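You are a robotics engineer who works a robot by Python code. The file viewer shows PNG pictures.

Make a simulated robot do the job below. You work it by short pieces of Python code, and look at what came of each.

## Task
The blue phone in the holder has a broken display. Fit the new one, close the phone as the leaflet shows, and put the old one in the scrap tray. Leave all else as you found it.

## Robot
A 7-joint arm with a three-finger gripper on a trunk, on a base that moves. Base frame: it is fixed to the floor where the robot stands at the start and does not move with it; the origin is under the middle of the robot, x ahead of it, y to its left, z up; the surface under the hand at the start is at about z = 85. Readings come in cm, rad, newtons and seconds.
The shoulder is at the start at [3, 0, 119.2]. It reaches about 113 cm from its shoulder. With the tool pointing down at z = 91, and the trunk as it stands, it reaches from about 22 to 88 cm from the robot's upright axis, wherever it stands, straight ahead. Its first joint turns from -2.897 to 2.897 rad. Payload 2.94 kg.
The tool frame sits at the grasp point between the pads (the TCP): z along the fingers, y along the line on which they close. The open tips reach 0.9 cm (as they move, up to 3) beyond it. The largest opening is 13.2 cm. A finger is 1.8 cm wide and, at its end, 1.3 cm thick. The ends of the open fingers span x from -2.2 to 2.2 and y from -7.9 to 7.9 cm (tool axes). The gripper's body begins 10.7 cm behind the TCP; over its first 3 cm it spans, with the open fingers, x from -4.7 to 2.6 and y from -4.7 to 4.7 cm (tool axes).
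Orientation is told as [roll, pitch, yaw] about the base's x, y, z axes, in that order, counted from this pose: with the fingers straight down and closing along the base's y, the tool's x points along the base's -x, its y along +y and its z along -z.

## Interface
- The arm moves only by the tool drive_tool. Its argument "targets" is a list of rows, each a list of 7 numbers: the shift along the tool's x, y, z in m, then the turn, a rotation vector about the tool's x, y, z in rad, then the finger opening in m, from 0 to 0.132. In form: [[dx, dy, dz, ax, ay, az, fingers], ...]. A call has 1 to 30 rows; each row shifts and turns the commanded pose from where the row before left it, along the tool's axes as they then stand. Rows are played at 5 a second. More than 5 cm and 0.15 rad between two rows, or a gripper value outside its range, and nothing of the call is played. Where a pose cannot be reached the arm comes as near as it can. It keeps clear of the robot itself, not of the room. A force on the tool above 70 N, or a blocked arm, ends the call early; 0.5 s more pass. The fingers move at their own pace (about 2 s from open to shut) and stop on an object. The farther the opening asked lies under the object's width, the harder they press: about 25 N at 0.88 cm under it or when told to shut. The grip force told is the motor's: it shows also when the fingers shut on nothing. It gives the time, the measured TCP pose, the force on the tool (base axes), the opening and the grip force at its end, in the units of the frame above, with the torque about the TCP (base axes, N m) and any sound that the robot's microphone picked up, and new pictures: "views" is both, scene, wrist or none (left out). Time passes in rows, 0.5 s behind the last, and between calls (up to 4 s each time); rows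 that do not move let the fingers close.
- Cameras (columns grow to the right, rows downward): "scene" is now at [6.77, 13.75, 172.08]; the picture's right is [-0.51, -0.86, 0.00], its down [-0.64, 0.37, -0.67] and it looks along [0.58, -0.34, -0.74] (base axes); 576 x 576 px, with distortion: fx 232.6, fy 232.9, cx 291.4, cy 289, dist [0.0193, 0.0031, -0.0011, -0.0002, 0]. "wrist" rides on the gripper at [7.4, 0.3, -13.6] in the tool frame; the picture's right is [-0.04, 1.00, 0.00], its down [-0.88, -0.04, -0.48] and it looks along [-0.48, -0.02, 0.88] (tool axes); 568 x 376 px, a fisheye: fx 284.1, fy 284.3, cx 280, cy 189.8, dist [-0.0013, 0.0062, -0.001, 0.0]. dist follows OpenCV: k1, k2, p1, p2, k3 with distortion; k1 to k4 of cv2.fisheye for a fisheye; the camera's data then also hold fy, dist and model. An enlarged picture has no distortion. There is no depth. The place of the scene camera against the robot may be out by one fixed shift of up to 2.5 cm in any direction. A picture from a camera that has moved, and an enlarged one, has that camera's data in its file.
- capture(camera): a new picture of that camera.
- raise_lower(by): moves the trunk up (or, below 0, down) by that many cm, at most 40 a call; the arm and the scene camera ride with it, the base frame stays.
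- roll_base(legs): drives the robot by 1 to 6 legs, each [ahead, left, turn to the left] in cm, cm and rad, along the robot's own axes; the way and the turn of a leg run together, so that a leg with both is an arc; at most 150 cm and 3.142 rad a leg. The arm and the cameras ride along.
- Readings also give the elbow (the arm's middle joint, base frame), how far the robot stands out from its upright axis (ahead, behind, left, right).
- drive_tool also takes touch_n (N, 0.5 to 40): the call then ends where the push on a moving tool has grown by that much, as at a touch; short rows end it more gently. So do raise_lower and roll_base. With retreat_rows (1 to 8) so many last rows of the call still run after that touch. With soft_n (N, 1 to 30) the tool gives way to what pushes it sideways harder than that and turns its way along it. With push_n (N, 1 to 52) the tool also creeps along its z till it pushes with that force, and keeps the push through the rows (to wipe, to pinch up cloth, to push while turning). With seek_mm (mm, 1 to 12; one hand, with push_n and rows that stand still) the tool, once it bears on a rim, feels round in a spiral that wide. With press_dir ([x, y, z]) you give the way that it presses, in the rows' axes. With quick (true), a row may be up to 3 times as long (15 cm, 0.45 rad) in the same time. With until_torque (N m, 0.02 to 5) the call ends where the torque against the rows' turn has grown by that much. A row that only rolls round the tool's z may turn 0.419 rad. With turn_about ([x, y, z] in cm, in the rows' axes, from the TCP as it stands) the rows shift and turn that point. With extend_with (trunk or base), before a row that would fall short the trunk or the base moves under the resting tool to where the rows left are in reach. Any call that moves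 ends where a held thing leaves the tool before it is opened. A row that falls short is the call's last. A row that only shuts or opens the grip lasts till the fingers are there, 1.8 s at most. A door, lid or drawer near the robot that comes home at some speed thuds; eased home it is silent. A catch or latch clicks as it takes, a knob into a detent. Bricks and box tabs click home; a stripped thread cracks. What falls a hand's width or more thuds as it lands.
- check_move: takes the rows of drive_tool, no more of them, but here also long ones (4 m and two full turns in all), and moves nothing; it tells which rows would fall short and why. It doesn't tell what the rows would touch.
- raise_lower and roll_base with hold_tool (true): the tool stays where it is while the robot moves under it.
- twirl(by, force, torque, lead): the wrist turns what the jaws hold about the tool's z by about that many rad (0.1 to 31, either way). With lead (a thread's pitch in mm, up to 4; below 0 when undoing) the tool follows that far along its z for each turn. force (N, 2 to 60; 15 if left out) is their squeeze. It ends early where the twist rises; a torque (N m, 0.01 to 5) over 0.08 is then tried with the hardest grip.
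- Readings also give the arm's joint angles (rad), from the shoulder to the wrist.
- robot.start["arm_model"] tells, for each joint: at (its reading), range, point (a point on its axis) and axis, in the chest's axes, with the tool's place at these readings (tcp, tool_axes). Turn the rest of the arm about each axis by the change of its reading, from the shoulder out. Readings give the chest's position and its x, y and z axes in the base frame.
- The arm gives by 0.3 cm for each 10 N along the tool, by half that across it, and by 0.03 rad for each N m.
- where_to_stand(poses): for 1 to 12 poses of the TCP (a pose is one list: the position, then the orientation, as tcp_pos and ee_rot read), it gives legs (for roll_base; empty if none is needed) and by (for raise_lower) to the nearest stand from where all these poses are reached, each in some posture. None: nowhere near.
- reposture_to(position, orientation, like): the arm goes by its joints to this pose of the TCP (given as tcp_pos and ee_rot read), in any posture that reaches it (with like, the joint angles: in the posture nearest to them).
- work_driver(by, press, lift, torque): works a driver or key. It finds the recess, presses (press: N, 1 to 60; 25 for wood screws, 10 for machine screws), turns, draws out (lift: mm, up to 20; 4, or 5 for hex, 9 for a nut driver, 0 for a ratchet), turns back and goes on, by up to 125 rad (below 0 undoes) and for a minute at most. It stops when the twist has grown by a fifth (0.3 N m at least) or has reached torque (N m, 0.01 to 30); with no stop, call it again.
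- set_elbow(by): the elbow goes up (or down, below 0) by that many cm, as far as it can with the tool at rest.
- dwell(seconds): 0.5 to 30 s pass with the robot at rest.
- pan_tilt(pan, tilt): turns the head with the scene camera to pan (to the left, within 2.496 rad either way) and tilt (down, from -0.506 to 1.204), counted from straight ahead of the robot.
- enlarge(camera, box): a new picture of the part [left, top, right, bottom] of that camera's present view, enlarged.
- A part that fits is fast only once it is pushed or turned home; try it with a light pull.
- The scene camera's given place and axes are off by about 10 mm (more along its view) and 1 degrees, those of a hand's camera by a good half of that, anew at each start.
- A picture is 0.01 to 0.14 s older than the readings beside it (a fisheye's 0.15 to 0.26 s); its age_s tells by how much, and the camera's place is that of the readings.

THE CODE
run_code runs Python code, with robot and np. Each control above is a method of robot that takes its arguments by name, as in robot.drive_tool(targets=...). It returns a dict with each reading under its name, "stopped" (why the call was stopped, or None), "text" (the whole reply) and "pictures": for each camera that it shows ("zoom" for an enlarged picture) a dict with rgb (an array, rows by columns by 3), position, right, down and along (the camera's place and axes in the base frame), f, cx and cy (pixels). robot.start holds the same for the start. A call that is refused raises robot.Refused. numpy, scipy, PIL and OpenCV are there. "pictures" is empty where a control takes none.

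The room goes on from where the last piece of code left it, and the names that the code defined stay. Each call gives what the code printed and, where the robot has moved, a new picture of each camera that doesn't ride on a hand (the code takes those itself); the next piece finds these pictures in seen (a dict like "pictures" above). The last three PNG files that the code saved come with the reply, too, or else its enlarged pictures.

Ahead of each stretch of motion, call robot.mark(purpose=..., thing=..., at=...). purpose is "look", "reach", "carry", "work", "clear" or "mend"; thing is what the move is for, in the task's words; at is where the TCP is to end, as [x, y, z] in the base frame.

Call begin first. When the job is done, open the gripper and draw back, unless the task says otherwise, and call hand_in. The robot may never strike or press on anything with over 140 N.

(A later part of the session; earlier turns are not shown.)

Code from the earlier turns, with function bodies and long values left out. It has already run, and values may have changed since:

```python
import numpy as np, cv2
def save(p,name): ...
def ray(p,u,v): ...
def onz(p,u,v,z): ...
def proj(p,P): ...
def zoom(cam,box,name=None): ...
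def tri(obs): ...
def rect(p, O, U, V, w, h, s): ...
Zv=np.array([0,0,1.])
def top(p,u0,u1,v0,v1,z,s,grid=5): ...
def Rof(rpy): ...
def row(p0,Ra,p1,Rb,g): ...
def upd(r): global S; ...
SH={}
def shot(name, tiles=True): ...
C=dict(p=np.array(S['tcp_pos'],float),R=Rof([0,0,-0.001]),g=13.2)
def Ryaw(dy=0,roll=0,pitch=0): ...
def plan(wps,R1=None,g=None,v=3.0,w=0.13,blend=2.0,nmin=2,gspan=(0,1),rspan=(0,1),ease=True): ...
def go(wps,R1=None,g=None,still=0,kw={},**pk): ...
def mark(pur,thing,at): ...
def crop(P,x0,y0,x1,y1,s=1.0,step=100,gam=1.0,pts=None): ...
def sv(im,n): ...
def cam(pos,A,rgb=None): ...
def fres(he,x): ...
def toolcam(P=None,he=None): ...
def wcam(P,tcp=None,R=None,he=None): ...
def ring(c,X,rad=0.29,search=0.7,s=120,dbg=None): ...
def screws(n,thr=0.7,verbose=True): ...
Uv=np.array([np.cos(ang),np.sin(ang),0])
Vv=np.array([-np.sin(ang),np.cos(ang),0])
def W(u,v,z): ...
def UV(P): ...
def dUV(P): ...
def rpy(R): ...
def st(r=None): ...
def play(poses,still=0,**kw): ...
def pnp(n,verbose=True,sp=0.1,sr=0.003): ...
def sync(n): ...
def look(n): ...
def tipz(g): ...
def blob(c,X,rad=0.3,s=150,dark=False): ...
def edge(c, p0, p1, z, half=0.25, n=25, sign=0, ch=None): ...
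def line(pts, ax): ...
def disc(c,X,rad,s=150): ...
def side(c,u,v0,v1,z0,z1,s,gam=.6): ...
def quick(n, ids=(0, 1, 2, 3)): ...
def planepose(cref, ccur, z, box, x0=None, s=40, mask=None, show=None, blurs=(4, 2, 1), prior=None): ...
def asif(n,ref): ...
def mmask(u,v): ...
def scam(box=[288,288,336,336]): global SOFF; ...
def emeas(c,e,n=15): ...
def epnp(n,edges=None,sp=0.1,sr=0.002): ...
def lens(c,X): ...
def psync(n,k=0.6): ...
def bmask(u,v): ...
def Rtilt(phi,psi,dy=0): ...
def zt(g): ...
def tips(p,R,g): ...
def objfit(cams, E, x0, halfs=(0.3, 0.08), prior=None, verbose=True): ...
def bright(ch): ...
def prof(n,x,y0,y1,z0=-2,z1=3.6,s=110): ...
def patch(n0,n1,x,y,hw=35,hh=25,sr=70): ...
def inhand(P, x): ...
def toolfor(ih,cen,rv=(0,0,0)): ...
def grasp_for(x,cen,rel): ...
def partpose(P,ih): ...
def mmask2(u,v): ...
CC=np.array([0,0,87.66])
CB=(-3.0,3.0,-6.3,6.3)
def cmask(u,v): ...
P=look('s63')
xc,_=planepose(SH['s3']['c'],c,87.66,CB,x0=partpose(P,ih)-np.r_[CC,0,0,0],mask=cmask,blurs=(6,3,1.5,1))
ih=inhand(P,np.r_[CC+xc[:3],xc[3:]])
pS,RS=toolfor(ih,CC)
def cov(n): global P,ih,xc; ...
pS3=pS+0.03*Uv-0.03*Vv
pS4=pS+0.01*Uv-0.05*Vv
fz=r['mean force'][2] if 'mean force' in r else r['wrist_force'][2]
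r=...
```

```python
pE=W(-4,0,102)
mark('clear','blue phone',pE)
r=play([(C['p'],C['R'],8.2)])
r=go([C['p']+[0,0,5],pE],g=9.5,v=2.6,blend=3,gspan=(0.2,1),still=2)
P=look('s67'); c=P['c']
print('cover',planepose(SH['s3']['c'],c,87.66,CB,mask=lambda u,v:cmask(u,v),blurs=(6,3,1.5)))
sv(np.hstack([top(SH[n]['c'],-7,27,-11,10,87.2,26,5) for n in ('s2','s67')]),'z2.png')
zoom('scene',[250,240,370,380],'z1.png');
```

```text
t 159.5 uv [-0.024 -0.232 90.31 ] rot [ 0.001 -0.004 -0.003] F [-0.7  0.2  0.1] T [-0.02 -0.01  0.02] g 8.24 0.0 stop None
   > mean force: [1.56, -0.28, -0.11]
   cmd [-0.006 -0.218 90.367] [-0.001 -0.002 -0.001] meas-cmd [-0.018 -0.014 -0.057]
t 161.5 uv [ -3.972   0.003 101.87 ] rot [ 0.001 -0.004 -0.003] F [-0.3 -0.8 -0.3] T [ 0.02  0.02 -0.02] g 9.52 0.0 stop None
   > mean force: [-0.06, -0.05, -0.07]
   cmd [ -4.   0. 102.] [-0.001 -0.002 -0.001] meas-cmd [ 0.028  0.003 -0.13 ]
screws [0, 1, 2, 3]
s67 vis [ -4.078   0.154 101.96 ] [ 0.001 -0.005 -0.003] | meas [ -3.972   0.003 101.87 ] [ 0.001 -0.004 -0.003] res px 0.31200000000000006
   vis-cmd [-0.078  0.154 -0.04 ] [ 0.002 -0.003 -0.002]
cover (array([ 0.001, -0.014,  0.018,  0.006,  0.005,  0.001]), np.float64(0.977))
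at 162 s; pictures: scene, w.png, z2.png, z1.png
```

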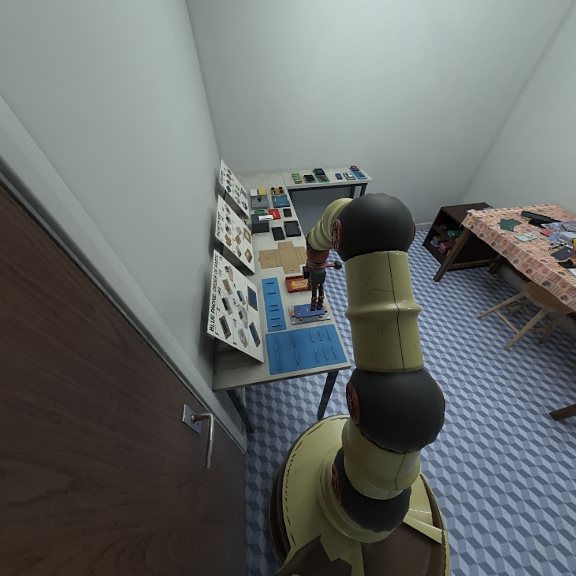

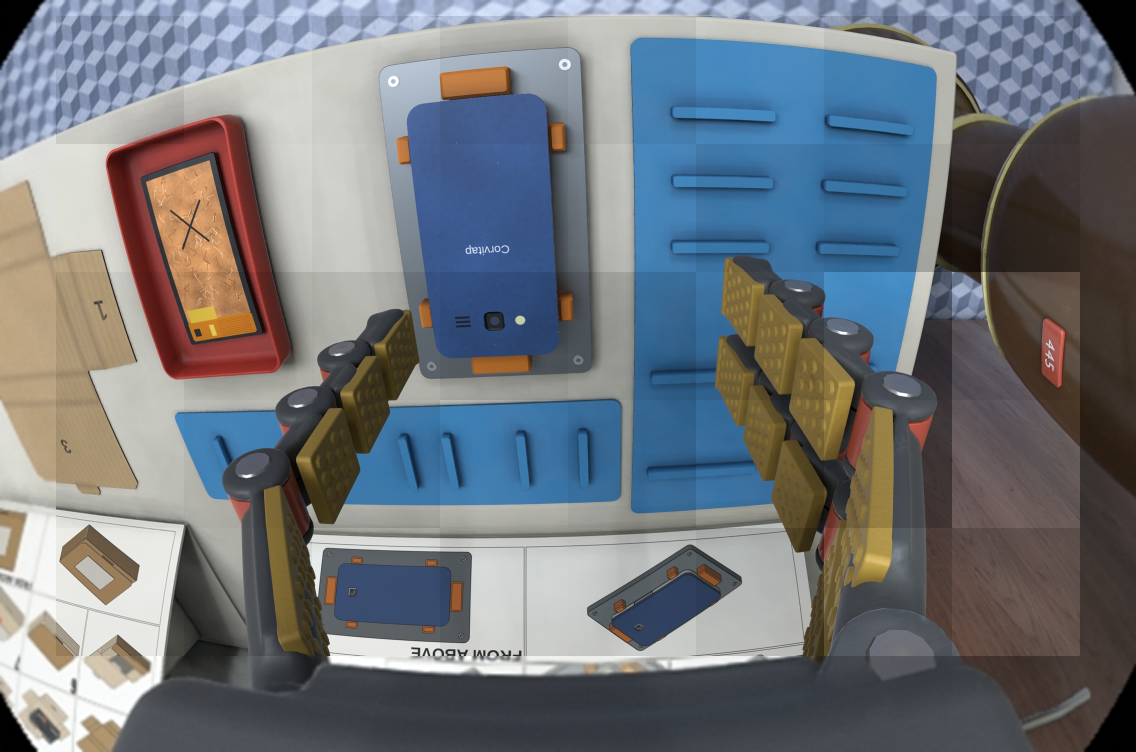

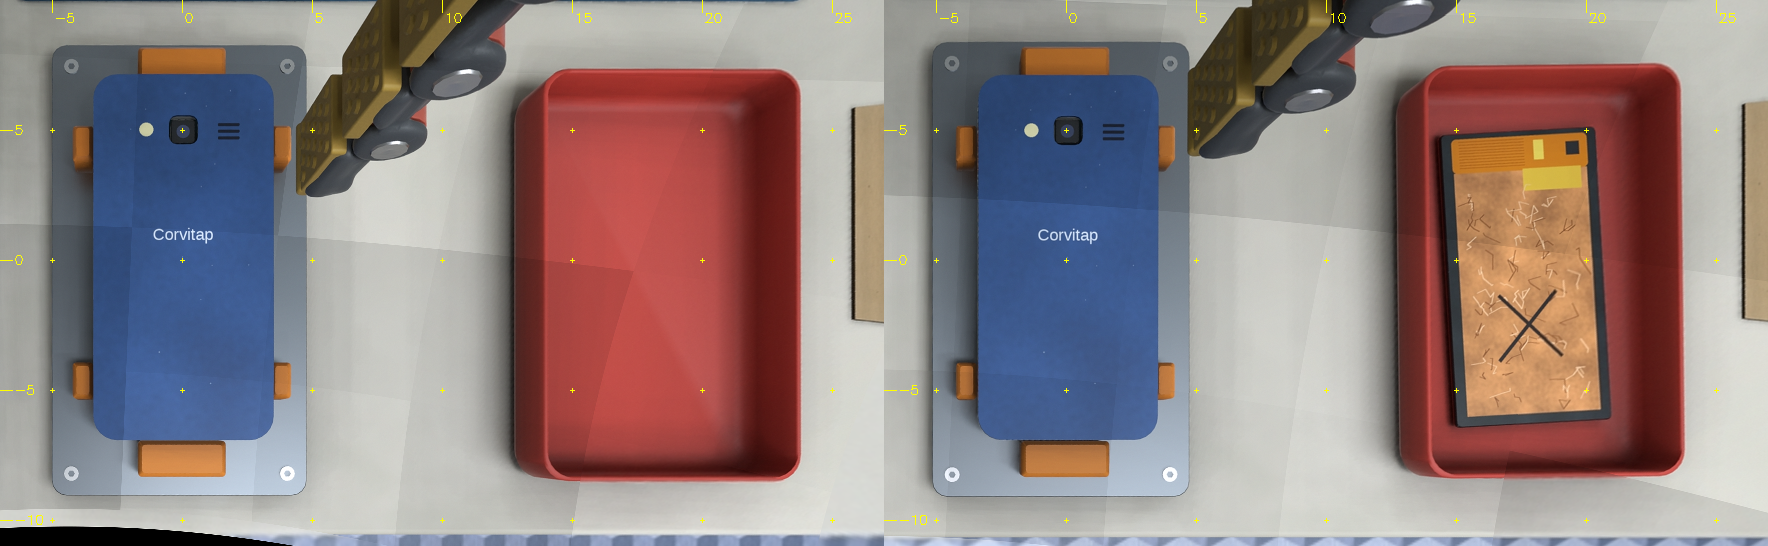

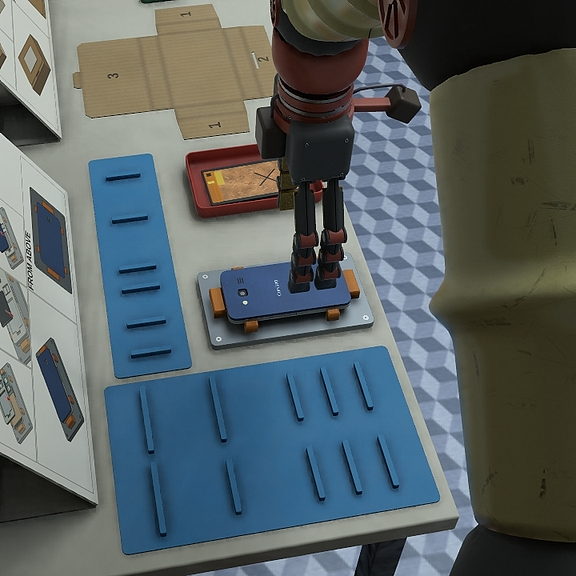

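```python
ims=[]
for n,v,u0,z0 in (('s28',-8.52,15,87.1),('s30',-8.56,15,87.2),('s31',-8.46,15,87.1),('s34',-8.42,15,87.1)):
    ims.append(rect(SH[n]['c'],W(u0,v,z0+1),Uv,-Zv,8,4,60))
sv(np.vstack([np.hstack(ims[:2]),np.hstack(ims[2:])]),'z1.png')
sv(np.vstack([crop(SH[n],1150,0,1750,90,1.8,step=1000) for n in ('s28','s31','s33')]),'z2.png')
zoom('scene',[250,190,298,238],'z3.png');
```

```text
at 162 s; pictures: z1.png, z2.png, z3.png
```

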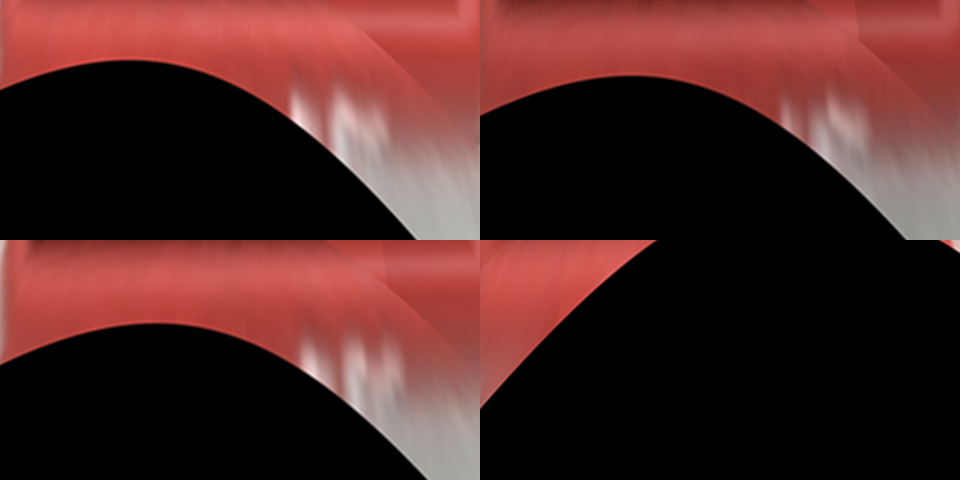

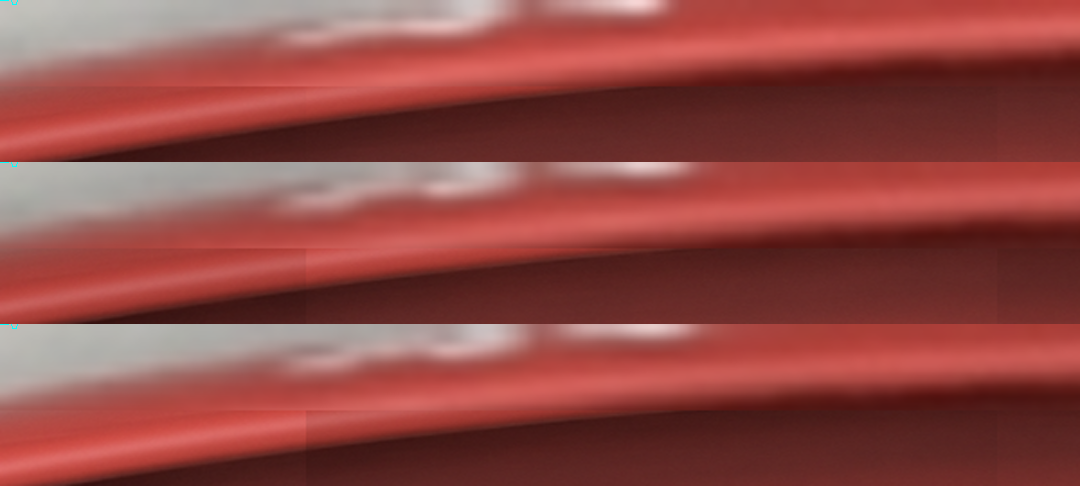

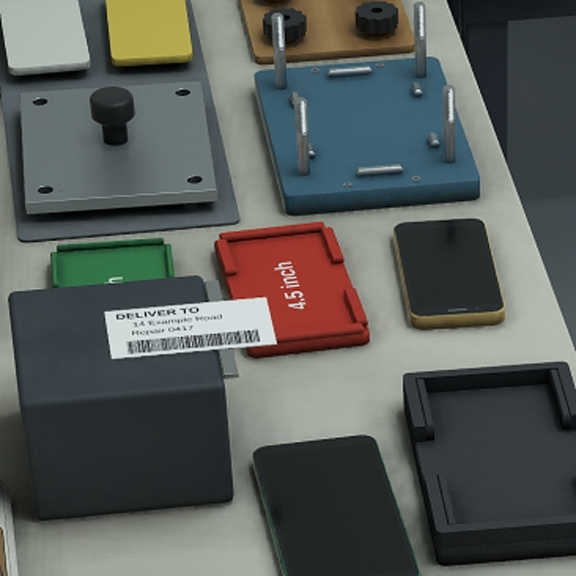

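Request:
hand_in()

```text
Handed in.
```

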